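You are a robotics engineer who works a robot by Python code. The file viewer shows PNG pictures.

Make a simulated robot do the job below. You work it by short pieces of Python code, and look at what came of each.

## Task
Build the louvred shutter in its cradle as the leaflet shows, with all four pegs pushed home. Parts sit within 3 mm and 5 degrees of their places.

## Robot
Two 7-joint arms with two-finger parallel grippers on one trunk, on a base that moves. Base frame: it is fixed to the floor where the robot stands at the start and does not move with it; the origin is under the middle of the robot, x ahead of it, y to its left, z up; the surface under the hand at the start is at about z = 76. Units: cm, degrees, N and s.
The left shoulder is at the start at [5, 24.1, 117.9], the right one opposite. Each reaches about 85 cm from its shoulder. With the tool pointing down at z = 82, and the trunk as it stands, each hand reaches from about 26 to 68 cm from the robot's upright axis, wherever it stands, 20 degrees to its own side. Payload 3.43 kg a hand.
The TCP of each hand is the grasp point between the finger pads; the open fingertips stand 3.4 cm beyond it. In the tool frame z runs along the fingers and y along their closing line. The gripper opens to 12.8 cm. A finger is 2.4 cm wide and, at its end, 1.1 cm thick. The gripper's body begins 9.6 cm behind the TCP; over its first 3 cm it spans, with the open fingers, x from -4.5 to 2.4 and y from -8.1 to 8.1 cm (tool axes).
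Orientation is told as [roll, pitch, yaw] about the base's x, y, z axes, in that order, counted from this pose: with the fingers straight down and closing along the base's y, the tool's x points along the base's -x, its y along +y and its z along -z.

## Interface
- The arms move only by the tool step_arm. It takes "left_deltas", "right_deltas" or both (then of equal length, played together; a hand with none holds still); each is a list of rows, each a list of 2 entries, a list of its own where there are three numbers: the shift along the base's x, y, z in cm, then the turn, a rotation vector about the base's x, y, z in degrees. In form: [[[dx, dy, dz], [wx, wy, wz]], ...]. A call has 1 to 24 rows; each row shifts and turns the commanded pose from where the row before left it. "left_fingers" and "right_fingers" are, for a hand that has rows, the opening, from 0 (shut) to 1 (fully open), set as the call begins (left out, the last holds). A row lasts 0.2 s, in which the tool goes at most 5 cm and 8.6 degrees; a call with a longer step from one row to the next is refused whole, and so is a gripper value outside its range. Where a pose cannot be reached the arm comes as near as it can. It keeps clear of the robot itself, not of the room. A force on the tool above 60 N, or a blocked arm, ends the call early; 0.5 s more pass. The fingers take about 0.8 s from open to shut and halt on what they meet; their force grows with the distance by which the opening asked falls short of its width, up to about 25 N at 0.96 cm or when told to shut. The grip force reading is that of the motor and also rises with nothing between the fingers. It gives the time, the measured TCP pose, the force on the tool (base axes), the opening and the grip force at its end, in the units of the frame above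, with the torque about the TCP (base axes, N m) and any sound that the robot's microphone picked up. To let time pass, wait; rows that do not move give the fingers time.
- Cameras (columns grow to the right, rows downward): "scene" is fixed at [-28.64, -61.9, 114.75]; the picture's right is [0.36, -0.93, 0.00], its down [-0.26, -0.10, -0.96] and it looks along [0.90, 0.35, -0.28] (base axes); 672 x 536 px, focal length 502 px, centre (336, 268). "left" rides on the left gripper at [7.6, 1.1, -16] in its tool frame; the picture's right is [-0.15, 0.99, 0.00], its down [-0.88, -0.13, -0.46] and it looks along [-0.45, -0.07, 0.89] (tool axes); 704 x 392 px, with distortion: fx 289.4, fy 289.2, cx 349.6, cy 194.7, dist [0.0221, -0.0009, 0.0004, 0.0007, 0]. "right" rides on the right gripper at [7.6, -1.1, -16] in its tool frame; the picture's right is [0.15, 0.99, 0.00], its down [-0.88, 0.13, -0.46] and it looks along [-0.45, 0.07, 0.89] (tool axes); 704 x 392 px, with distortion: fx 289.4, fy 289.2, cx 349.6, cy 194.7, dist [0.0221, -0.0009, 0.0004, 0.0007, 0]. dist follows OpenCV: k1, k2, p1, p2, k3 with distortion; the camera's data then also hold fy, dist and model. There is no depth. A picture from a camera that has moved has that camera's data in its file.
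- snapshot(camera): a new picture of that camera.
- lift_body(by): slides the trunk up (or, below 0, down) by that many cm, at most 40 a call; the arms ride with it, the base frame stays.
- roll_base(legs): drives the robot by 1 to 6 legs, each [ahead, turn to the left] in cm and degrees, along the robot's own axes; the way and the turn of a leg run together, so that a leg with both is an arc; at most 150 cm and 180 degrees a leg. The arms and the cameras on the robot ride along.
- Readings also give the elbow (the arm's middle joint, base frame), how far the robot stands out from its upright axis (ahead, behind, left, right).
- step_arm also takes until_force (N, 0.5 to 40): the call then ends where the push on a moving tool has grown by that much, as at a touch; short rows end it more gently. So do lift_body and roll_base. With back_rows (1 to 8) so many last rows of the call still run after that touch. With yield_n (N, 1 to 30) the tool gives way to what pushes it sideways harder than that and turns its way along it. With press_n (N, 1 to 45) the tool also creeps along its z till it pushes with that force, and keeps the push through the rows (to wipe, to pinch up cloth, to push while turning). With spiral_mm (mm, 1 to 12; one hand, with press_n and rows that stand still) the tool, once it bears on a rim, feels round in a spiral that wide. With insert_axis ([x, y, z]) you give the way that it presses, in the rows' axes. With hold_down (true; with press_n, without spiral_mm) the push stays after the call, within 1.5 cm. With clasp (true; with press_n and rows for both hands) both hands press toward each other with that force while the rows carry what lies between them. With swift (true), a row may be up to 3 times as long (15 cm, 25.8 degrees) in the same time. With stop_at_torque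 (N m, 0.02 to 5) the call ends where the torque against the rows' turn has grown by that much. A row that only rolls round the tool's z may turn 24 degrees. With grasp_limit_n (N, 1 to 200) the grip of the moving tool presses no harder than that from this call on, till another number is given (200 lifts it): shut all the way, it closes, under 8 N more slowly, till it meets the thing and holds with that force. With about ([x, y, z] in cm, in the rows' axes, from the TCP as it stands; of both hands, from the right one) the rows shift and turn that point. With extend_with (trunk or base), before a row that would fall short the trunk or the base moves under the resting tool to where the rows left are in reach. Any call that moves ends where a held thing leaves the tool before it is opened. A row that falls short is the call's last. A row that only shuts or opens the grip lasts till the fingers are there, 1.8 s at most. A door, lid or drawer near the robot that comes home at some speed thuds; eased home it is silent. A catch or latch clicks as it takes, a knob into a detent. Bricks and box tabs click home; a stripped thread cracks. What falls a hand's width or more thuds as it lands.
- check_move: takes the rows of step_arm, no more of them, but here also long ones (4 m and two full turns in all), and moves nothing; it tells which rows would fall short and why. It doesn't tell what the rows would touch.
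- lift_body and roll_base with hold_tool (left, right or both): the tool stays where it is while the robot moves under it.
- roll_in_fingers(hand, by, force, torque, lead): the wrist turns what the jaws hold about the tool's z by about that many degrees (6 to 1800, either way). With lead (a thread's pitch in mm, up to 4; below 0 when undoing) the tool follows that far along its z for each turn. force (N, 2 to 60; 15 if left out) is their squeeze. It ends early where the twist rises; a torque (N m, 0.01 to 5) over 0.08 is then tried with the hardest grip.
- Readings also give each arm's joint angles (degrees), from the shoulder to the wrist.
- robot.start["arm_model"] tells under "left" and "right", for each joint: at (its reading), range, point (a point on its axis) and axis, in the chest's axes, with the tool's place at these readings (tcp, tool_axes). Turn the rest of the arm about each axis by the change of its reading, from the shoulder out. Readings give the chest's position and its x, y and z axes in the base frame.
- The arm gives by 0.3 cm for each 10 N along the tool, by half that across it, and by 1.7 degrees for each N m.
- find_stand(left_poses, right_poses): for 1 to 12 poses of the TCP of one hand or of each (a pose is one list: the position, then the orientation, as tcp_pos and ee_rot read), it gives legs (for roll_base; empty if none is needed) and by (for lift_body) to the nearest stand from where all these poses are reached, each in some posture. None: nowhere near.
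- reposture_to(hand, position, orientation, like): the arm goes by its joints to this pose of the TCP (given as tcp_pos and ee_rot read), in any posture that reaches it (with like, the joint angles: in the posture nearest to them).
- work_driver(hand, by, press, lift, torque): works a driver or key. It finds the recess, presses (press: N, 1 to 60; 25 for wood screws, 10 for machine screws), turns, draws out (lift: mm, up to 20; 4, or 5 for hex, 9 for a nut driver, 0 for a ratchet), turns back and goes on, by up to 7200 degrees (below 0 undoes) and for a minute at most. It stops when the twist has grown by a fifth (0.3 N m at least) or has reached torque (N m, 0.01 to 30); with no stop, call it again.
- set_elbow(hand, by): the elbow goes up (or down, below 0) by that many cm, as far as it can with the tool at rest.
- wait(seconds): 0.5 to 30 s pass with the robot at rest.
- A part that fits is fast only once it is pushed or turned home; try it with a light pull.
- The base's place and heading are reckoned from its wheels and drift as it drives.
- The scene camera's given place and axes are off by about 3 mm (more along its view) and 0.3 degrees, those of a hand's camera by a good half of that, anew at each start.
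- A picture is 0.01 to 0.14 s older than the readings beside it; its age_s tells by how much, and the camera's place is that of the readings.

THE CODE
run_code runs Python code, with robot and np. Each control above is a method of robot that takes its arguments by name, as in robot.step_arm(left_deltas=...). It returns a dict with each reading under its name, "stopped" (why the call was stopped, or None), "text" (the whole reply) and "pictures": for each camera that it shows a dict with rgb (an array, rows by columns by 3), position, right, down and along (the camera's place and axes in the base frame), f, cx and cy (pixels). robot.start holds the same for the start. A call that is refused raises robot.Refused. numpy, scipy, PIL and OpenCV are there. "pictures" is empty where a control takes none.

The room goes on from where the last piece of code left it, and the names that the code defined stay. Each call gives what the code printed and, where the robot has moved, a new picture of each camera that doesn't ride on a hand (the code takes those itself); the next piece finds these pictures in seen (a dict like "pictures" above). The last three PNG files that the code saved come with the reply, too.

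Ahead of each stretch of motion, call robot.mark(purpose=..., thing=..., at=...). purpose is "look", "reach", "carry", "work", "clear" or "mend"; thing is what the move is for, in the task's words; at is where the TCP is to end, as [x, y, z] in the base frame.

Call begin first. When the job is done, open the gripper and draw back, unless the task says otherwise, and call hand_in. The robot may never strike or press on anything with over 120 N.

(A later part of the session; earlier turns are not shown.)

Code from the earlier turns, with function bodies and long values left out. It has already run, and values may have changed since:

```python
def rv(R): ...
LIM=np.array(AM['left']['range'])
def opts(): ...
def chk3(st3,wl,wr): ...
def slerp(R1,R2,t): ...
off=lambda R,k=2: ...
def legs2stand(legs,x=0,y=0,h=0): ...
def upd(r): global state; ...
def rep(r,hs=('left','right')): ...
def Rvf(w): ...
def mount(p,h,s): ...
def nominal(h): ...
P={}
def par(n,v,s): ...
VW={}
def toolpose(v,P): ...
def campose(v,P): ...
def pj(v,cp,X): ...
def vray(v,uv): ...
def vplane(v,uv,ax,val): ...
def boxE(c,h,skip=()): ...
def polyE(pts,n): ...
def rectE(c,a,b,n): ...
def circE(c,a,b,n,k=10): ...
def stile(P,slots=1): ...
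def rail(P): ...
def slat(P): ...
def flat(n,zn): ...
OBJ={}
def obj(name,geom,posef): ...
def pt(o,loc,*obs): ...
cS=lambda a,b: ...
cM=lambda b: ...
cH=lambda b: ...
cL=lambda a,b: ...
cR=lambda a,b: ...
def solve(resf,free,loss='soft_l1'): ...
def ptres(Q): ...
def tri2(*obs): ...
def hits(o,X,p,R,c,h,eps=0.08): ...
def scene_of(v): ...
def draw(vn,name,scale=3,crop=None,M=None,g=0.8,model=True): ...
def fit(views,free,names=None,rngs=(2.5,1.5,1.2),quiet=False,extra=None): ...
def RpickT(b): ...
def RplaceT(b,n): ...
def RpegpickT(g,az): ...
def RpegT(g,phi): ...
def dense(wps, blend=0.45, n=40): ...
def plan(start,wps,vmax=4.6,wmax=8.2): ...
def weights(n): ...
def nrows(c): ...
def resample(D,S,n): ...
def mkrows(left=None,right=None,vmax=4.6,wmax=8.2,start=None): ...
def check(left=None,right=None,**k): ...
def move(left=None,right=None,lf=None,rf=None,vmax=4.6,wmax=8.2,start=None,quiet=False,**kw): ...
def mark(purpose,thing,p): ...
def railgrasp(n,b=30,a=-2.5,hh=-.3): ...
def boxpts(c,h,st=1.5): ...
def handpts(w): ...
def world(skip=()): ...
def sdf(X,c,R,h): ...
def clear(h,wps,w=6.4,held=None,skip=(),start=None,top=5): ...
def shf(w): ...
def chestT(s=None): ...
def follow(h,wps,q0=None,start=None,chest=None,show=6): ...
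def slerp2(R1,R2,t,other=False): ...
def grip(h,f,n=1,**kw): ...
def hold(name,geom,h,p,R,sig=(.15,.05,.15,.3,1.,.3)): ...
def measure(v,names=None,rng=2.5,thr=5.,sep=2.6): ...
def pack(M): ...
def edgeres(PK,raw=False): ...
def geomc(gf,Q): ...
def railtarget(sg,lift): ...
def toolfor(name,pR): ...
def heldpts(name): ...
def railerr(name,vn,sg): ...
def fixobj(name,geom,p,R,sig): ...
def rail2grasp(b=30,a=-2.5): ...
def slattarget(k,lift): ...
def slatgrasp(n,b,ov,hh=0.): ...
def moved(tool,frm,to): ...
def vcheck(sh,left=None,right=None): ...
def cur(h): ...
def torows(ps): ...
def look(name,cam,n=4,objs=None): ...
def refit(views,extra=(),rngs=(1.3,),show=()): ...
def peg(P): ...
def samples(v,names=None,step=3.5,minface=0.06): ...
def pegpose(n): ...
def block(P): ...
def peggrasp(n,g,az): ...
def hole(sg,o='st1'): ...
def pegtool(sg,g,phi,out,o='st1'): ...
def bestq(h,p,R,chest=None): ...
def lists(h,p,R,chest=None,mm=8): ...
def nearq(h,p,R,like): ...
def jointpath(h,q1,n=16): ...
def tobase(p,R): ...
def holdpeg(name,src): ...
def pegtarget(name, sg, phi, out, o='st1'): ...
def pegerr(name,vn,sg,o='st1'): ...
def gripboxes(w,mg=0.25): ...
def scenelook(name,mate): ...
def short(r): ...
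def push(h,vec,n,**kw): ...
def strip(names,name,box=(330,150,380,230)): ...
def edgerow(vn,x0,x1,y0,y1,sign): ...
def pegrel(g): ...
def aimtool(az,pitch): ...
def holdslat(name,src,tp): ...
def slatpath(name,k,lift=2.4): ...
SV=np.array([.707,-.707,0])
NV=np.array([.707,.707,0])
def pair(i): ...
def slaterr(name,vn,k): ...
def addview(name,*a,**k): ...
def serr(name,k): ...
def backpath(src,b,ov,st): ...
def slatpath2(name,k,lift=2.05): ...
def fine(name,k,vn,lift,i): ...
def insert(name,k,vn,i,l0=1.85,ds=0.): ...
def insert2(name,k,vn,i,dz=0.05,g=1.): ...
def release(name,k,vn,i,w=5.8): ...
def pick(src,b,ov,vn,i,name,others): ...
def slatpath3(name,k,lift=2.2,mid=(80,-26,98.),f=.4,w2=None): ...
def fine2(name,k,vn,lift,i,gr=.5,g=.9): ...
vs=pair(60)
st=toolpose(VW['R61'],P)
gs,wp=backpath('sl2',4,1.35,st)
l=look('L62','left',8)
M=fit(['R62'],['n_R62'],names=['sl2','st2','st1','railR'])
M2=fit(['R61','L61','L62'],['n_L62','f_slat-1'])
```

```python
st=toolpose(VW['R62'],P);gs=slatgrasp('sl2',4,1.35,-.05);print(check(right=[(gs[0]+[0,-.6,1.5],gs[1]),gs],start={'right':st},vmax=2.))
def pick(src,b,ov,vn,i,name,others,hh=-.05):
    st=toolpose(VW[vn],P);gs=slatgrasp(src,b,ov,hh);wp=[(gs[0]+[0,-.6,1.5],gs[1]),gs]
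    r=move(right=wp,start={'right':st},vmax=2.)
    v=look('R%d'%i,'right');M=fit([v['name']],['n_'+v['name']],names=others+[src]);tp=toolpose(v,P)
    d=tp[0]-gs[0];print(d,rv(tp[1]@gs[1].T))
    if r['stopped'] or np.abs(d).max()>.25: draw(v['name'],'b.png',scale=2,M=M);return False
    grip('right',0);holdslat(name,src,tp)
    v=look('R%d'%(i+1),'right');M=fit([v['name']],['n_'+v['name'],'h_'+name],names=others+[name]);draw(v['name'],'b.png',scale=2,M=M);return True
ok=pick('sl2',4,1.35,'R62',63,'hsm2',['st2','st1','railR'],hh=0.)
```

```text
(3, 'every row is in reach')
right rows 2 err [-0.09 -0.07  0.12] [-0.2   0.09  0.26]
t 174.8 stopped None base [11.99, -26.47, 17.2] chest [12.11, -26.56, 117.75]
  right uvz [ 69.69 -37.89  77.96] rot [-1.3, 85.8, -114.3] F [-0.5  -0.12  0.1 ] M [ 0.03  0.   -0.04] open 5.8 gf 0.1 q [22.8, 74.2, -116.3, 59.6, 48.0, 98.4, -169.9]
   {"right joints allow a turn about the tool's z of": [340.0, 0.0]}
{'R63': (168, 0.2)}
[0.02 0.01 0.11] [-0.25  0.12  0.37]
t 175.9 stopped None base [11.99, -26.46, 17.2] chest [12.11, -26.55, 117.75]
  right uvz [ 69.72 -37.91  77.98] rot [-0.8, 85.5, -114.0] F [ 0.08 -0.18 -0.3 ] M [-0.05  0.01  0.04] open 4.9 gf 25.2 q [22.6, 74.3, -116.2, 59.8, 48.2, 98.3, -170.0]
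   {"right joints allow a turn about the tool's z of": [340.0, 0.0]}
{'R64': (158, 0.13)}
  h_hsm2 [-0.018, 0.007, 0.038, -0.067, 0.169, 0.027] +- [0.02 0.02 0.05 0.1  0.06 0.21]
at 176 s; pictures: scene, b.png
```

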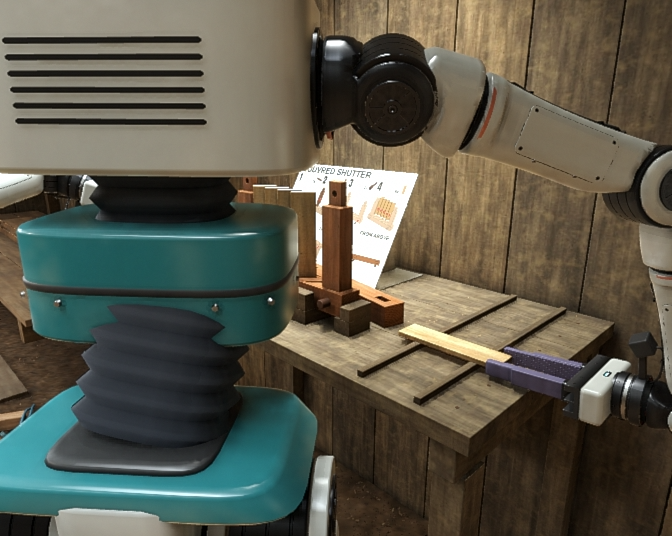

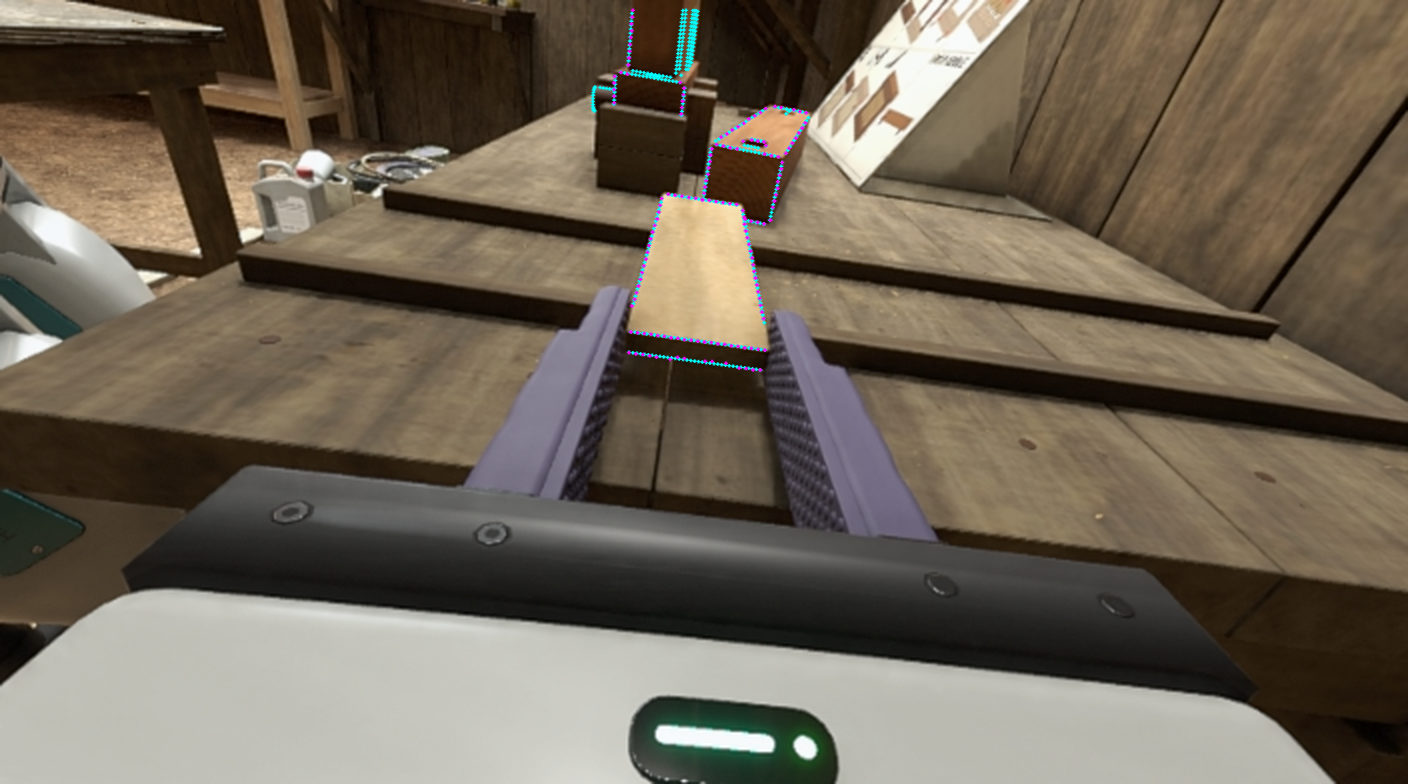

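```python
H=heldpts('hsm2')
def sp(du,dv,lift,yaw):
    p,R=slattarget(-2,lift);return toolfor('hsm2',(p+[du,dv,0],Rvf([0,0,yaw])@R))
p0,R0_=toolpose(VW['R64'],P)
hov=sp(0,0,2.3,0)
res=[]
for yaw in (15,25,35):
  for dv in (-.9,-.6,-.3):
    for y2,du2,dv2 in ((10,1.2,-.3),(15,2,-.5),(20,2,-.5)):
        wp=[sp(5,dv,4.5,yaw),sp(du2,dv2,4.2,y2),(*sp(0,0,3.2,0),.5),hov]
        c=[x for x in clear('right',wp,w=4.9,held=H,skip=('hsm2',),start=sp(10,dv,4.5,yaw),top=6) if x[1][1]!='st1.0']
        res.append((c[0][0],yaw,dv,y2,du2,c[:4]))
for r_ in sorted(res,key=lambda x:-x[0])[:6]: print(r_)
print(clear('right',[sp(0,0,0,0)],w=4.9,held=H,skip=('hsm2',),start=hov,top=8))
```

```text
(0.59, 15, -0.9, 10, 1.2, [(0.59, ('fing', 'railR.1'), 1.0), (0.76, ('held', 'railR.0'), 1.0), (1.09, ('held', 'slat-1.0'), 0.5), (1.77, ('fing', 'slat-1.0'), 1.0)])
(0.59, 15, -0.9, 15, 2, [(0.59, ('fing', 'railR.1'), 1.0), (0.76, ('held', 'railR.0'), 1.0), (1.21, ('held', 'slat-1.0'), 0.42), (1.77, ('fing', 'slat-1.0'), 1.0)])
(0.59, 15, -0.9, 20, 2, [(0.59, ('fing', 'railR.1'), 1.0), (0.76, ('held', 'railR.0'), 1.0), (1.42, ('held', 'slat-1.0'), 0.42), (1.77, ('fing', 'slat-1.0'), 1.0)])
(0.59, 15, -0.6, 10, 1.2, [(0.59, ('fing', 'railR.1'), 1.0), (0.76, ('held', 'railR.0'), 1.0), (0.99, ('held', 'slat-1.0'), 0.5), (1.77, ('fing', 'slat-1.0'), 1.0)])
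(0.59, 15, -0.6, 15, 2, [(0.59, ('fing', 'railR.1'), 1.0), (0.76, ('held', 'railR.0'), 1.0), (1.06, ('held', 'slat-1.0'), 0.42), (1.77, ('fing', 'slat-1.0'), 1.0)])
(0.59, 15, -0.6, 20, 2, [(0.59, ('fing', 'railR.1'), 1.0), (0.76, ('held', 'railR.0'), 1.0), (1.36, ('held', 'slat-1.0'), 0.42), (1.77, ('fing', 'slat-1.0'), 1.0)])
[(-1.66, ('held', 'st1.0'), 1.0), (0.28, ('held', 'cr2'), 1.0), (0.31, ('fing', 'railR.0'), 1.0), (0.42, ('fing', 'railR.1'), 1.0), (0.62, ('held', 'cr0'), 1.0), (0.75, ('held', 'railR.0'), 0.08), (1.39, ('fing', 'slat-1.0'), 0.5), (1.74, ('held', 'railR.2'), 0.25)]
at 176 s; pictures: none, as the robot has not moved
```

```python
ent=sp(7,-.7,4.3,28)
wp=[(p0+[1,0,8],R0_),(np.array([80,-24,101.]),slerp(R0_,ent[1],.55)),(np.array([78,-3,108.]),ent[1]),ent]
print([c for c in clear('right',wp,w=4.9,held=H,skip=('hsm2',),top=16) if c[2]>.05],check(right=wp+[sp(2,-.5,4.2,20),hov]))
follow('right',wp+[hov],show=6)
```

```text
[(3.34, ('held', 'st1.0'), 1.0), (3.55, ('held', 'slat-1.0'), 1.0), (3.64, ('held', 'st2.0'), 0.73), (3.67, ('fing', 'railR.1'), 1.0), (3.68, ('held', 'railR.0'), 0.73), (3.88, ('fing', 'slat-1.0'), 1.0), (4.09, ('held', 'cr2'), 1.0), (4.81, ('held', 'cr4'), 0.69), (4.98, ('held', 'railR.1'), 1.0), (5.2, ('fing', 'railR.0'), 1.0), (5.59, ('held', 'railR.2'), 1.0)] (28, 'every row is in reach')
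    (array([  23.,   74., -117.,   60.,   48.,   98., -170.]), 2, array([ 64., -54., 108.]))
    (array([  39.,   95.,  -91.,   76.,    9.,   86., -161.]), 11, array([ 62., -57., 118.]))
    (array([  49.,   87.,  -62.,   75.,  -31.,   94., -152.]), 20, array([ 65., -55., 116.]))
    (array([  77.,   66.,  -60.,   80.,  -65.,  106., -155.]), 9, array([ 71., -45., 115.]))
    (array([ 100.,   47.,  -82.,   85.,  -79.,  102., -165.]), 7, array([ 73., -35., 122.]))
    (array([ 109.,   33.,  -94.,  100.,  -77.,   92., -116.]), 23, array([ 71., -28., 127.]))
at 176 s; pictures: scene
```

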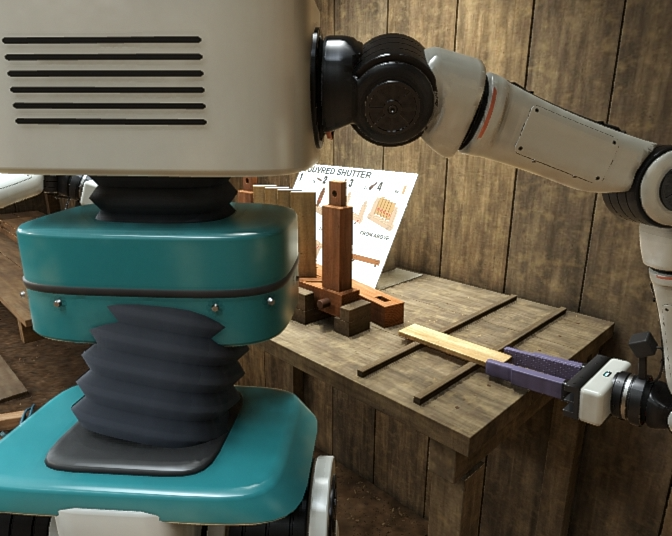

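```python
mark('carry','slat',toolfor('hsm2',slattarget(-2,0))[0])
r=move(right=wp,start={'right':(p0,R0_)})
vs=pair(65)
M=fit(vs,['n_R65','n_L65','h_hsm2'])
print(slaterr('hsm2','R65',-2))
draw('L65','a.png',scale=5,crop=(250,10,430,230),M=M);draw('R65','b.png',scale=2,M=M)
```

```text
right rows 25 err [ 0.16 -0.01  0.01] [-0.13 -0.   -0.08]
t 181.8 stopped None base [11.99, -26.47, 17.2] chest [12.11, -26.55, 117.74]
  right uvz [ 71.63   1.35 107.63] rot [-0.1, -4.3, 48.8] F [ 0.03  0.89 -0.2 ] M [-0.04  0.01  0.02] open 4.9 gf 25.2 q [97.3, 35.6, -75.9, 88.5, -86.2, 104.3, -157.4]
   {"right joints allow a turn about the tool's z of": [330.0, -10.0]}
{'R65': (510, 0.2), 'L65': (801, 0.21)}
  h_hsm2 [0.052, -0.001, -0.088, -0.051, 0.001, 0.071] +- [0.01 0.02 0.02 0.1  0.06 0.19]
{'bottom': array([5.53, 4.63, 4.36]), 'top': array([5.48, 4.56, 4.36]), 'rot': array([ 0.18, -0.19, 27.91])}
at 182 s; pictures: scene, a.png, b.png
```

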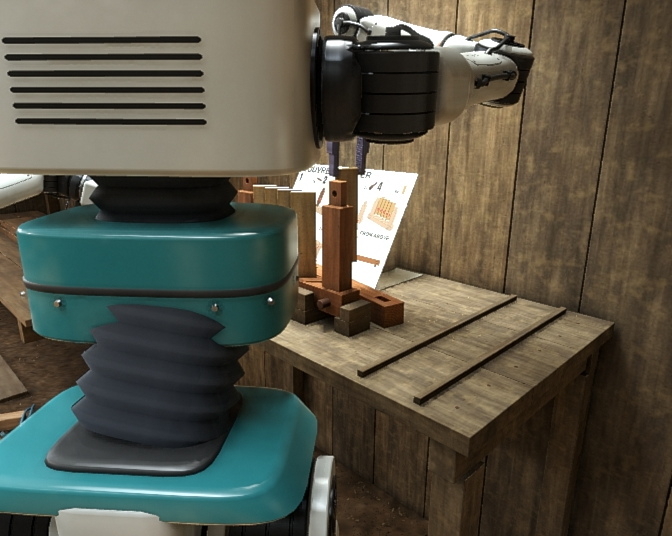

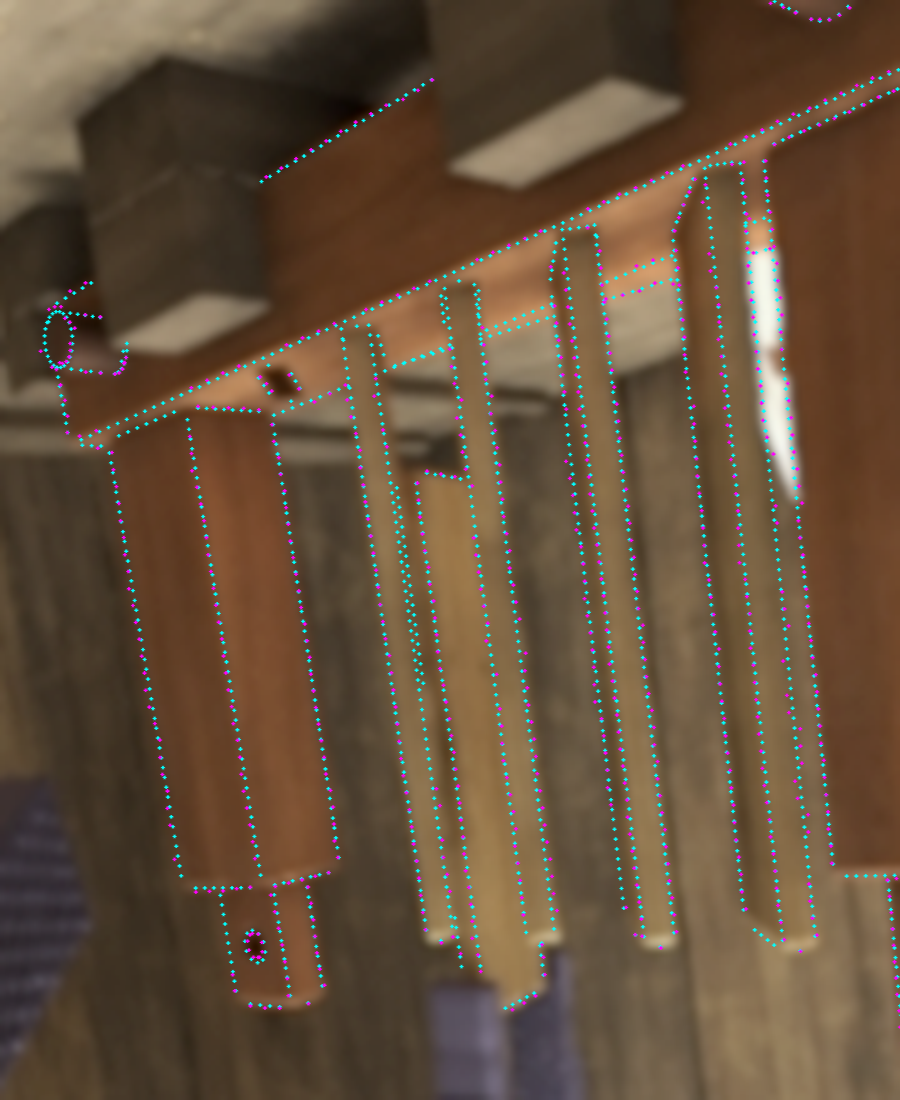

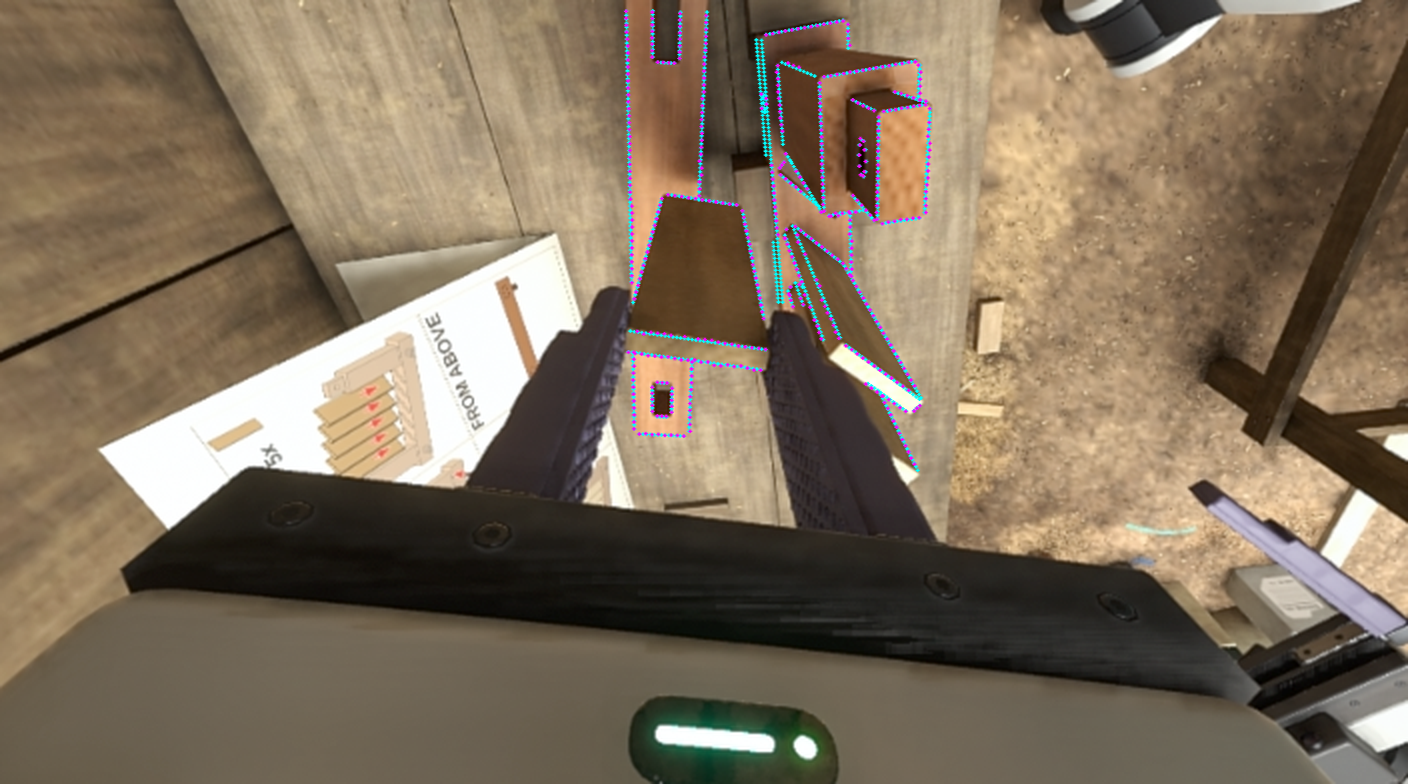

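```python
st=toolpose(VW['R65'],P);H=heldpts('hsm2')
wp=[sp(2,-.5,4.1,20),(*sp(0.1,0.1,3.1,2),.5),sp(0.05,0.1,2.25,0)]
print(clear('right',wp,w=4.9,held=H,skip=('hsm2',),start=st,top=5))
r=move(right=wp,start={'right':st},vmax=1.2,wmax=4.5)
vs=pair(66)
M=fit(vs+['R65','L65'],['n_R66','n_L66','n_R65','n_L65','h_hsm2'])
print(slaterr('hsm2','R66',-2))
draw('L66','a.png',scale=5,crop=(250,10,430,230),M=M);draw('R66','b.png',scale=4,crop=(230,0,480,230),M=M)
```

```text
[(0.59, ('held', 'st1.0'), 1.0), (0.78, ('fing', 'railR.1'), 1.0), (0.85, ('held', 'railR.0'), 1.0), (1.32, ('held', 'slat-1.0'), 0.25), (1.52, ('fing', 'slat-1.0'), 1.0)]
right rows 10 err [-0.04 -0.22  0.11] [-0.15  0.21  0.18]
t 184.1 stopped None base [12.0, -26.47, 17.2] chest [12.08, -26.64, 117.86]
  right uvz [ 64.37   2.09 105.56] rot [0.0, -4.0, 21.1] F [ 0.22 -0.01 -1.  ] M [0.01 0.   0.01] open 4.9 gf 24.7 q [99.1, 32.2, -81.1, 99.3, -83.7, 100.4, -115.6]
   {"right joints allow a turn about the tool's z of": [290.0, -50.0]}
{'R66': (588, 0.19), 'L66': (822, 0.2), 'R65': (510, 0.21), 'L65': (799, 0.21)}
  h_hsm2 [0.038, -0.01, -0.075, -0.045, 0.013, -0.044] +- [0.01 0.01 0.02 0.08 0.05 0.15]
{'bottom': array([-0.04, -0.  ,  2.34]), 'top': array([-0.02,  0.11,  2.34]), 'rot': array([-0.33,  0.06,  0.33])}
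at 184 s; pictures: scene, a.png, b.png
```

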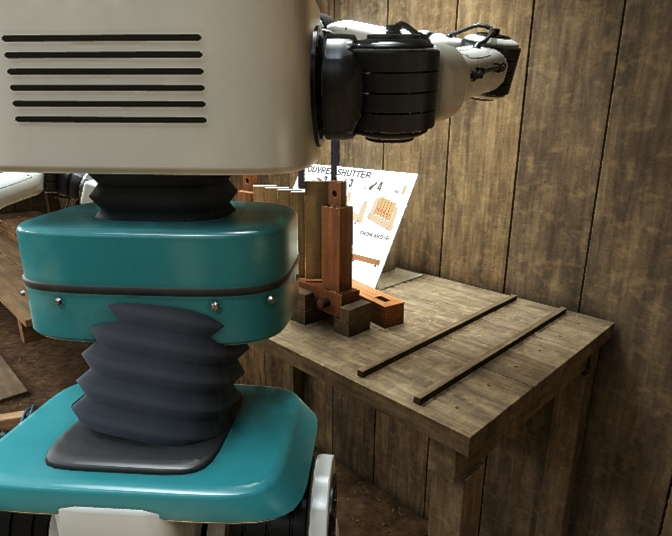

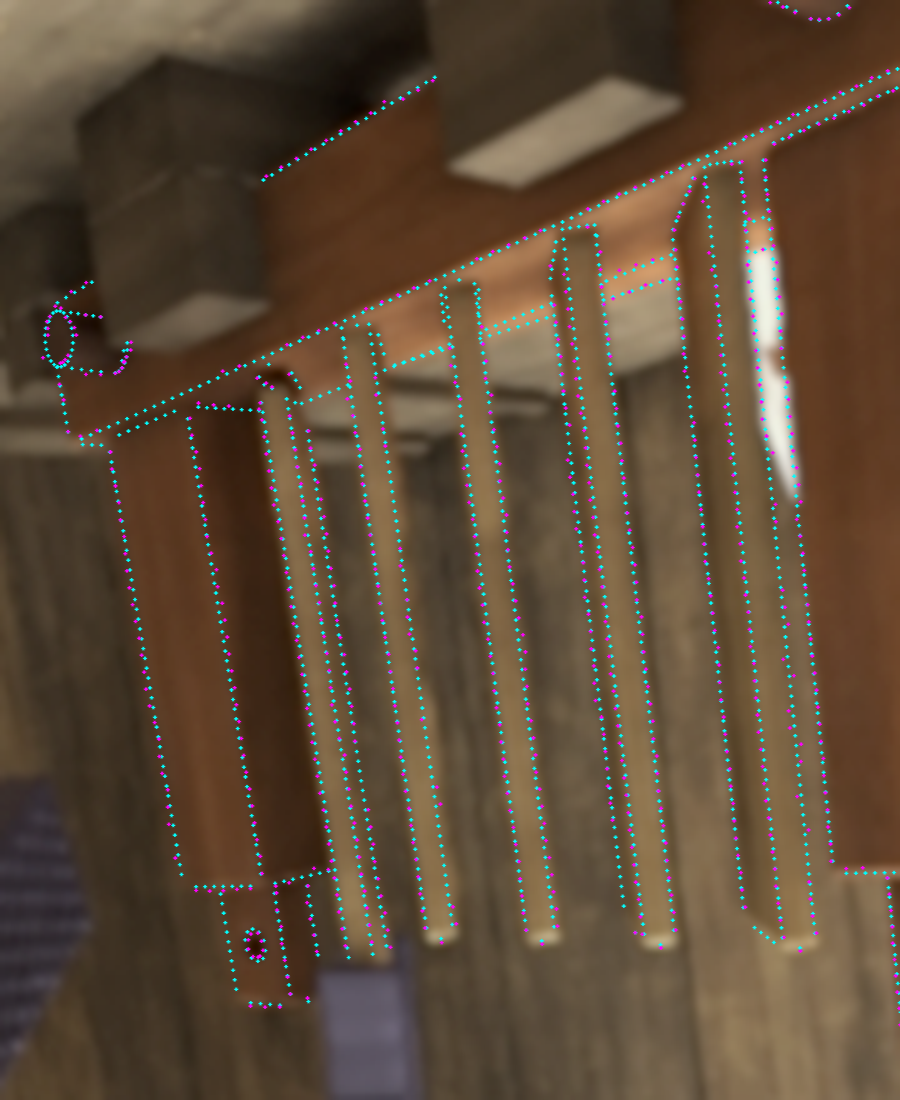

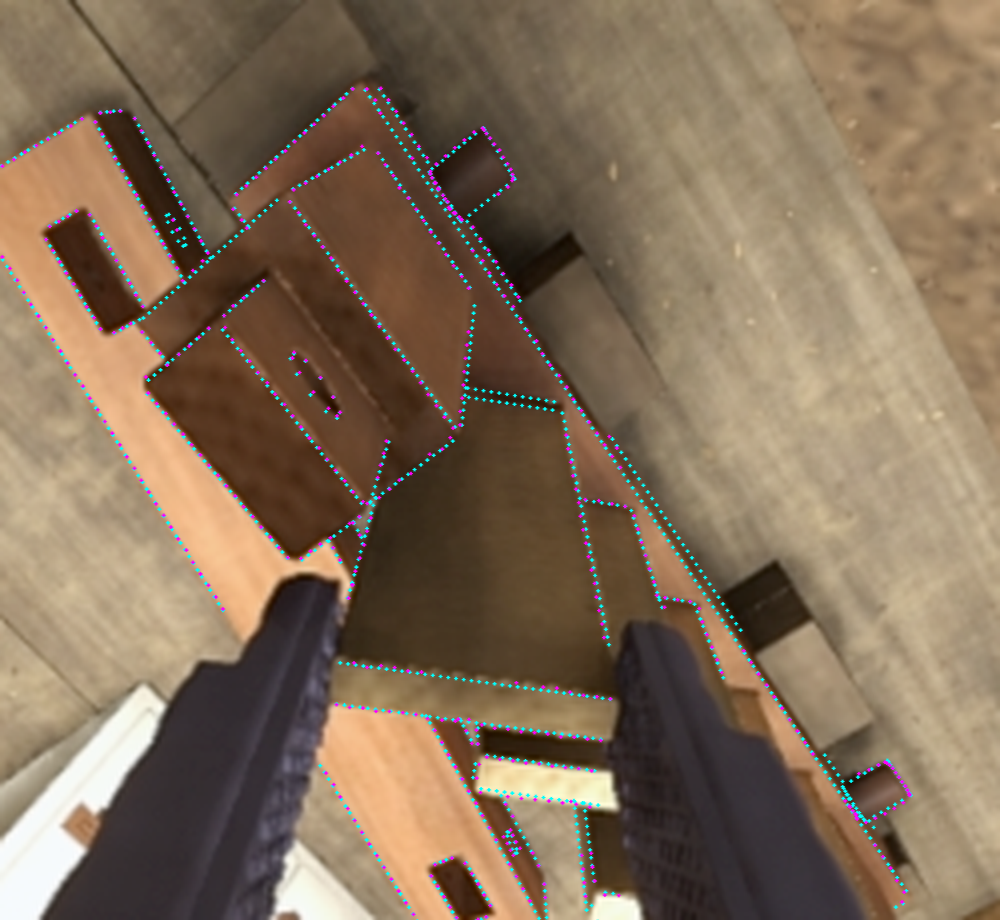

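```python
def insert3(name,k,vn,i,dz=0.05,g=1.,tg=(0,0)):
    st=toolpose(VW[vn],P);e=slaterr(name,vn,k)['bottom'];d=-g*((e[0]-tg[0])*SV+(e[1]-tg[1])*NV)
    r=move(right=[(st[0]+d+[0,0,dz],st[1],0),(st[0]+d-[0,0,e[2]+.3],st[1])],start={'right':st},vmax=0.3,until_force=3)
    vs=pair(i);M=fit(vs,['n_'+vs[0],'n_'+vs[1],'h_'+name]);print(slaterr(name,vs[0],k));return M
M=insert3('hsm2',-2,'R66',67,-.25,1.,(.03,-.01))
draw('L67','a.png',scale=5,crop=(250,10,430,230),M=M);draw('R67','b.png',scale=4,crop=(230,0,480,230),M=M)
```

```text
right rows 11 err [-0.03 -0.06  1.91] [ 0.03 -0.07  0.06]
t 185.6 stopped stopped in row 5 (right hand): the force on the tool changed by as much as was asked; the commanded pose now lies on the row's line, as far along as the tool got base [11.99, -26.47, 17.2] chest [12.08, -26.64, 117.86]
  right uvz [ 64.43   2.18 104.83] rot [0.0, -4.0, 21.2] F [-0.88  0.48 -1.1 ] M [ 0.02  0.01 -0.01] open 4.9 gf 24.7 q [98.3, 32.6, -81.4, 99.8, -84.3, 99.8, -115.7]
   {"right joints allow a turn about the tool's z of": [290.0, -50.0], 'stopped in row 5 (right hand)': "the force on the tool changed by as much as was asked; the commanded pose now lies on the row's line, as far along as the tool got"}
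{'R67': (594, 0.19), 'L67': (816, 0.21)}
  h_hsm2 [0.001, -0.017, -0.003, 0.012, 0.135, -0.202] +- [0.02 0.02 0.04 0.14 0.1  0.18]
{'bottom': array([ 0.1 , -0.02,  1.58]), 'top': array([0.1 , 0.14, 1.58]), 'rot': array([-0.46,  0.02,  0.5 ])}
at 186 s; pictures: scene, a.png, b.png
```

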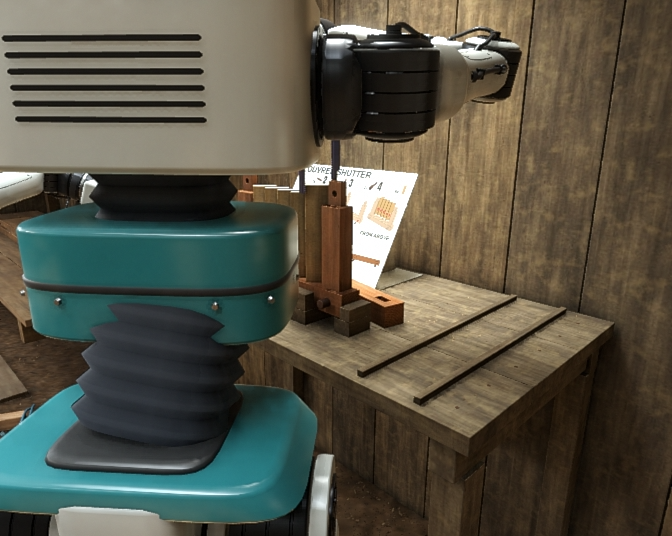

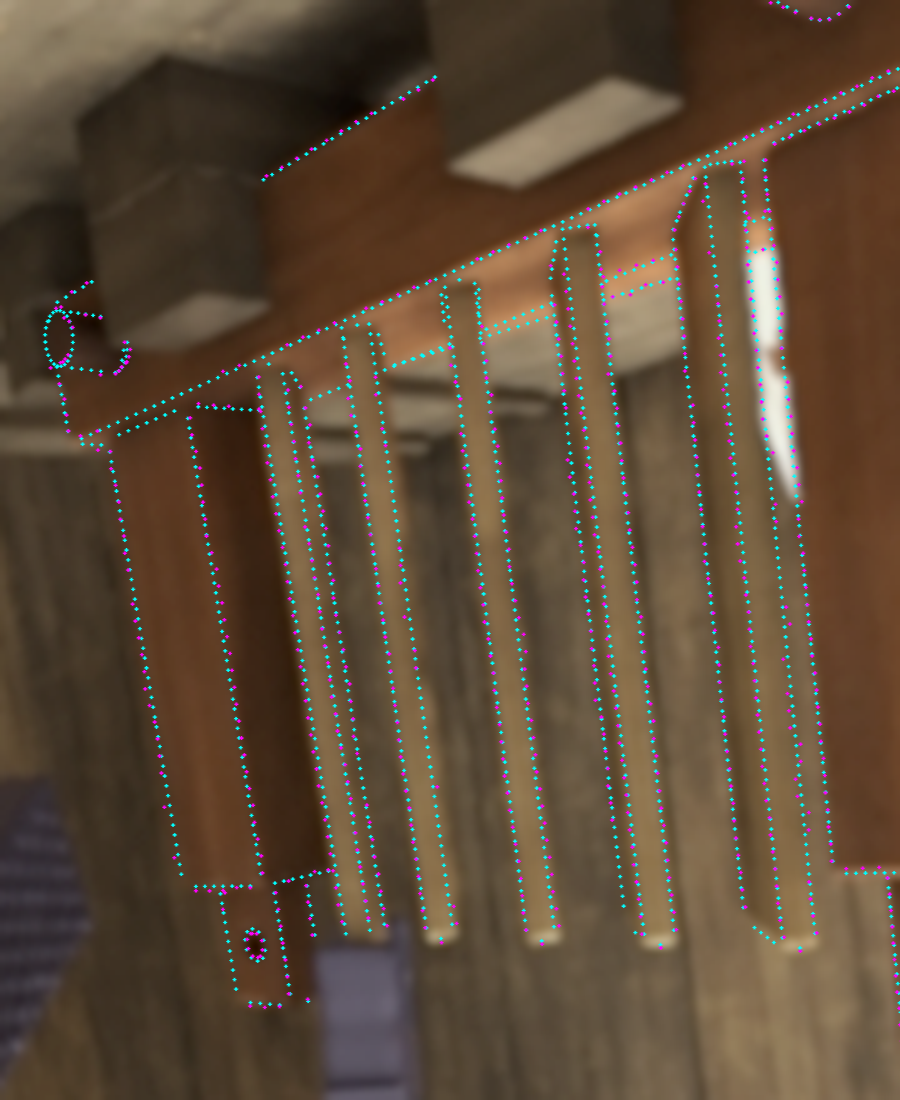

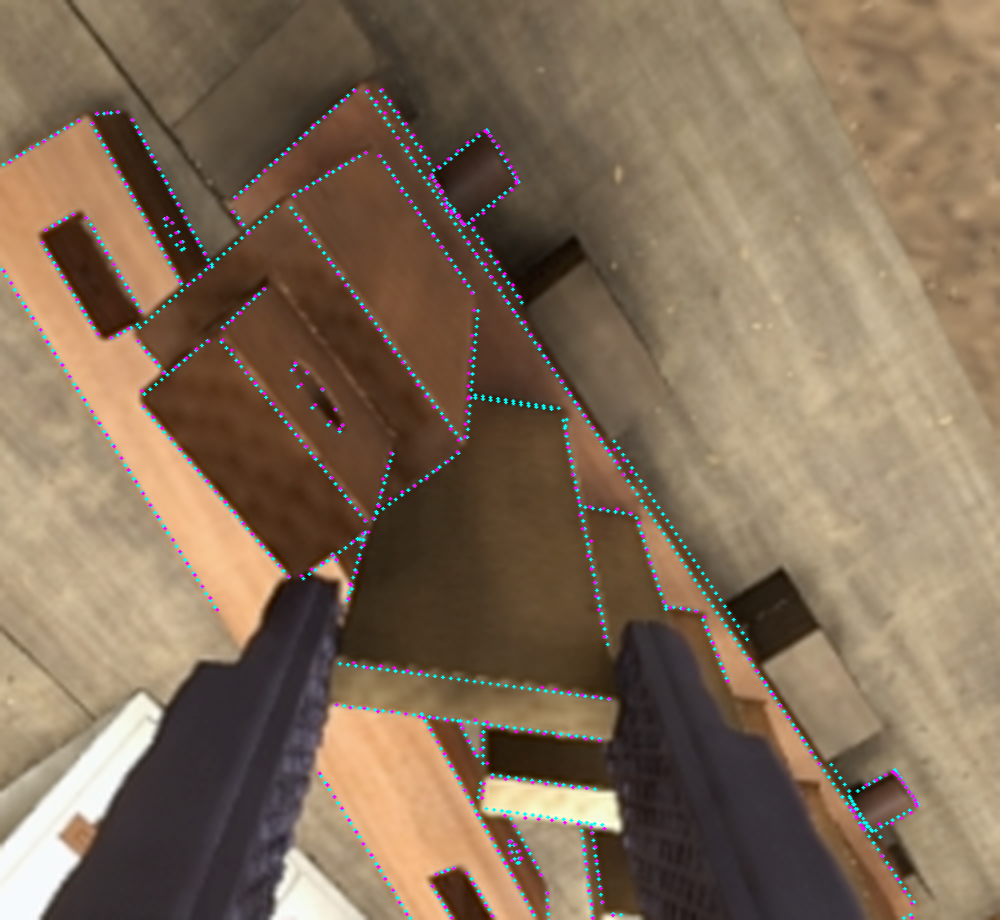

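```python
M=insert3('hsm2',-2,'R67',68,0.,1.,(.03,-.02))
draw('L68','a.png',scale=5,crop=(250,10,430,230),M=M);draw('R68','b.png',scale=4,crop=(230,0,480,230),M=M)
```

```text
right rows 9 err [-0.14 -0.14  0.32] [ 0.01 -0.09  0.04]
t 188.0 stopped stopped in row 9 (right hand): the force on the tool changed by as much as was asked; the commanded pose now lies on the row's line, as far along as the tool got base [12.0, -26.47, 17.2] chest [12.07, -26.65, 117.86]
  right uvz [ 64.3    2.1  103.31] rot [0.0, -4.0, 21.2] F [-0.62  0.16  0.  ] M [-0.    0.01  0.01] open 4.9 gf 25.2 q [96.7, 32.9, -82.3, 100.9, -85.9, 98.3, -115.2]
   {"right joints allow a turn about the tool's z of": [290.0, -50.0], 'stopped in row 9 (right hand)': "the force on the tool changed by as much as was asked; the commanded pose now lies on the row's line, as far along as the tool got"}
{'R68': (615, 0.21), 'L68': (808, 0.2)}
  h_hsm2 [0.02, 0.003, -0.046, 0.063, 0.048, -0.195] +- [0.02 0.01 0.04 0.16 0.13 0.19]
{'bottom': array([ 0.07, -0.04, -0.06]), 'top': array([ 0.03,  0.08, -0.06]), 'rot': array([-0.36, -0.11,  0.51])}
at 188 s; pictures: scene, a.png, b.png
```

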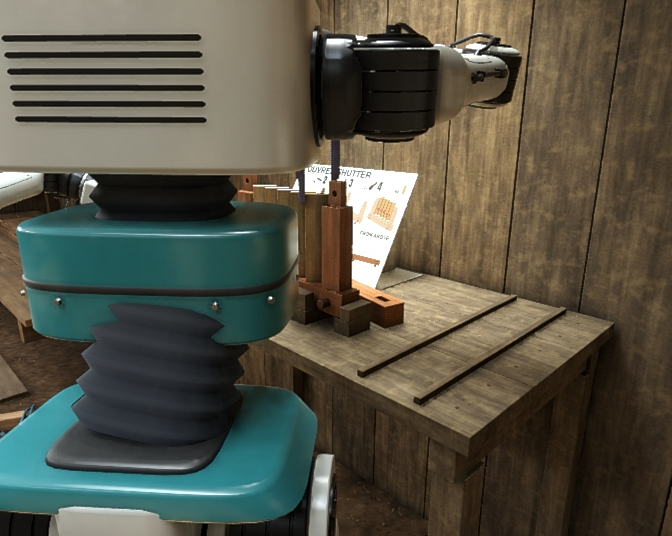

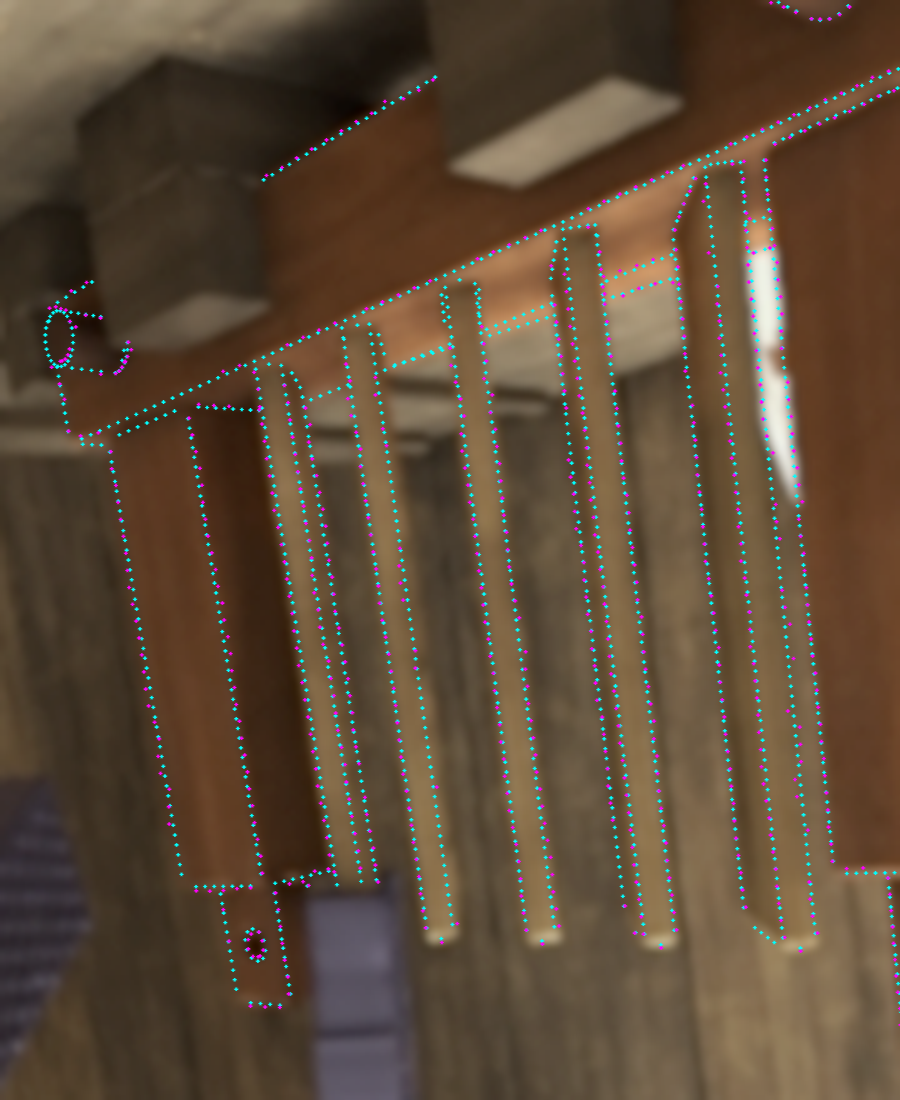

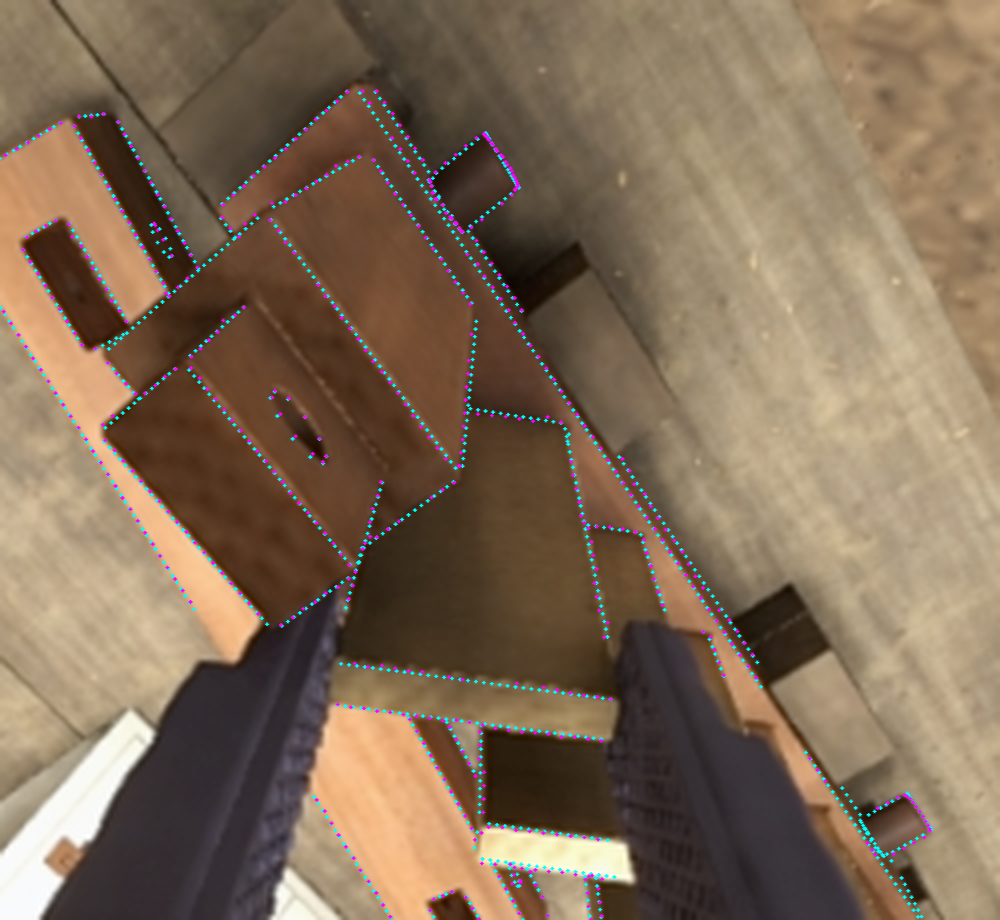

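```python
M=release('hsm2',-2,'R68',69,w=5.7)
draw('L69','a.png',scale=5,crop=(250,10,430,230),M=M)
print(P['st2'],P['st1'],P['st_dim'],P['st_mort'],P['st_hole'],P['rl_ten'],P['rl_hole'])
print(OBJ['st2']['pose'](P),OBJ['st2']['geom'])
print(LIM)
```

```text
[(0.18, ('fing', 'railR.0'), 0.0), (0.59, ('fing', 'railR.1'), 0.0), (1.29, ('fing', 'slat-1.0'), 0.33)]
t 188.8 stopped None base [11.99, -26.47, 17.2] chest [12.07, -26.65, 117.86]
  right uvz [ 64.31   2.09 103.31] rot [0.0, -4.0, 21.2] F [-0.73 -0.33  0.5 ] M [-0.01  0.    0.01] open 5.69 gf 0.0 q [96.7, 32.9, -82.3, 100.9, -85.9, 98.3, -115.2]
   {"right joints allow a turn about the tool's z of": [290.0, -50.0]}
{'R69': (629, 0.23), 'L69': (812, 0.2)}
  f_slat-2 [0.02, -0.054, -0.009, 0.064, -0.072, 0.554] +- [0.01 0.02 0.02 0.14 0.1  0.24]
{'bottom': array([ 0.05, -0.01, -0.01]), 'top': array([ 0.05, -0.04, -0.01]), 'rot': array([ 0.1 , -0.01,  0.55])}
[ 75.26   5.7  -10.85] [64.54 10.8   0.34] [ 4.94 34.91  4.54] [27.37  3.53  1.69] [2.22 0.53] [3.31 4.54 1.47] [2.35 0.6 ]
(array([75.26,  5.7 , 80.51]), array([[ 0.98,  0.19,  0.  ],
       [-0.19,  0.98,  0.  ],
       [ 0.  ,  0.  ,  1.  ]])) <function <lambda> at 0x7f2db3b15f80>
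[[ -66.  170.]
 [ -23.  147.]
 [-147.  147.]
 [   2.  144.]
 [-164.  164.]
 [-115.  115.]
 [-172.  172.]]
at 189 s; pictures: scene, a.png
```

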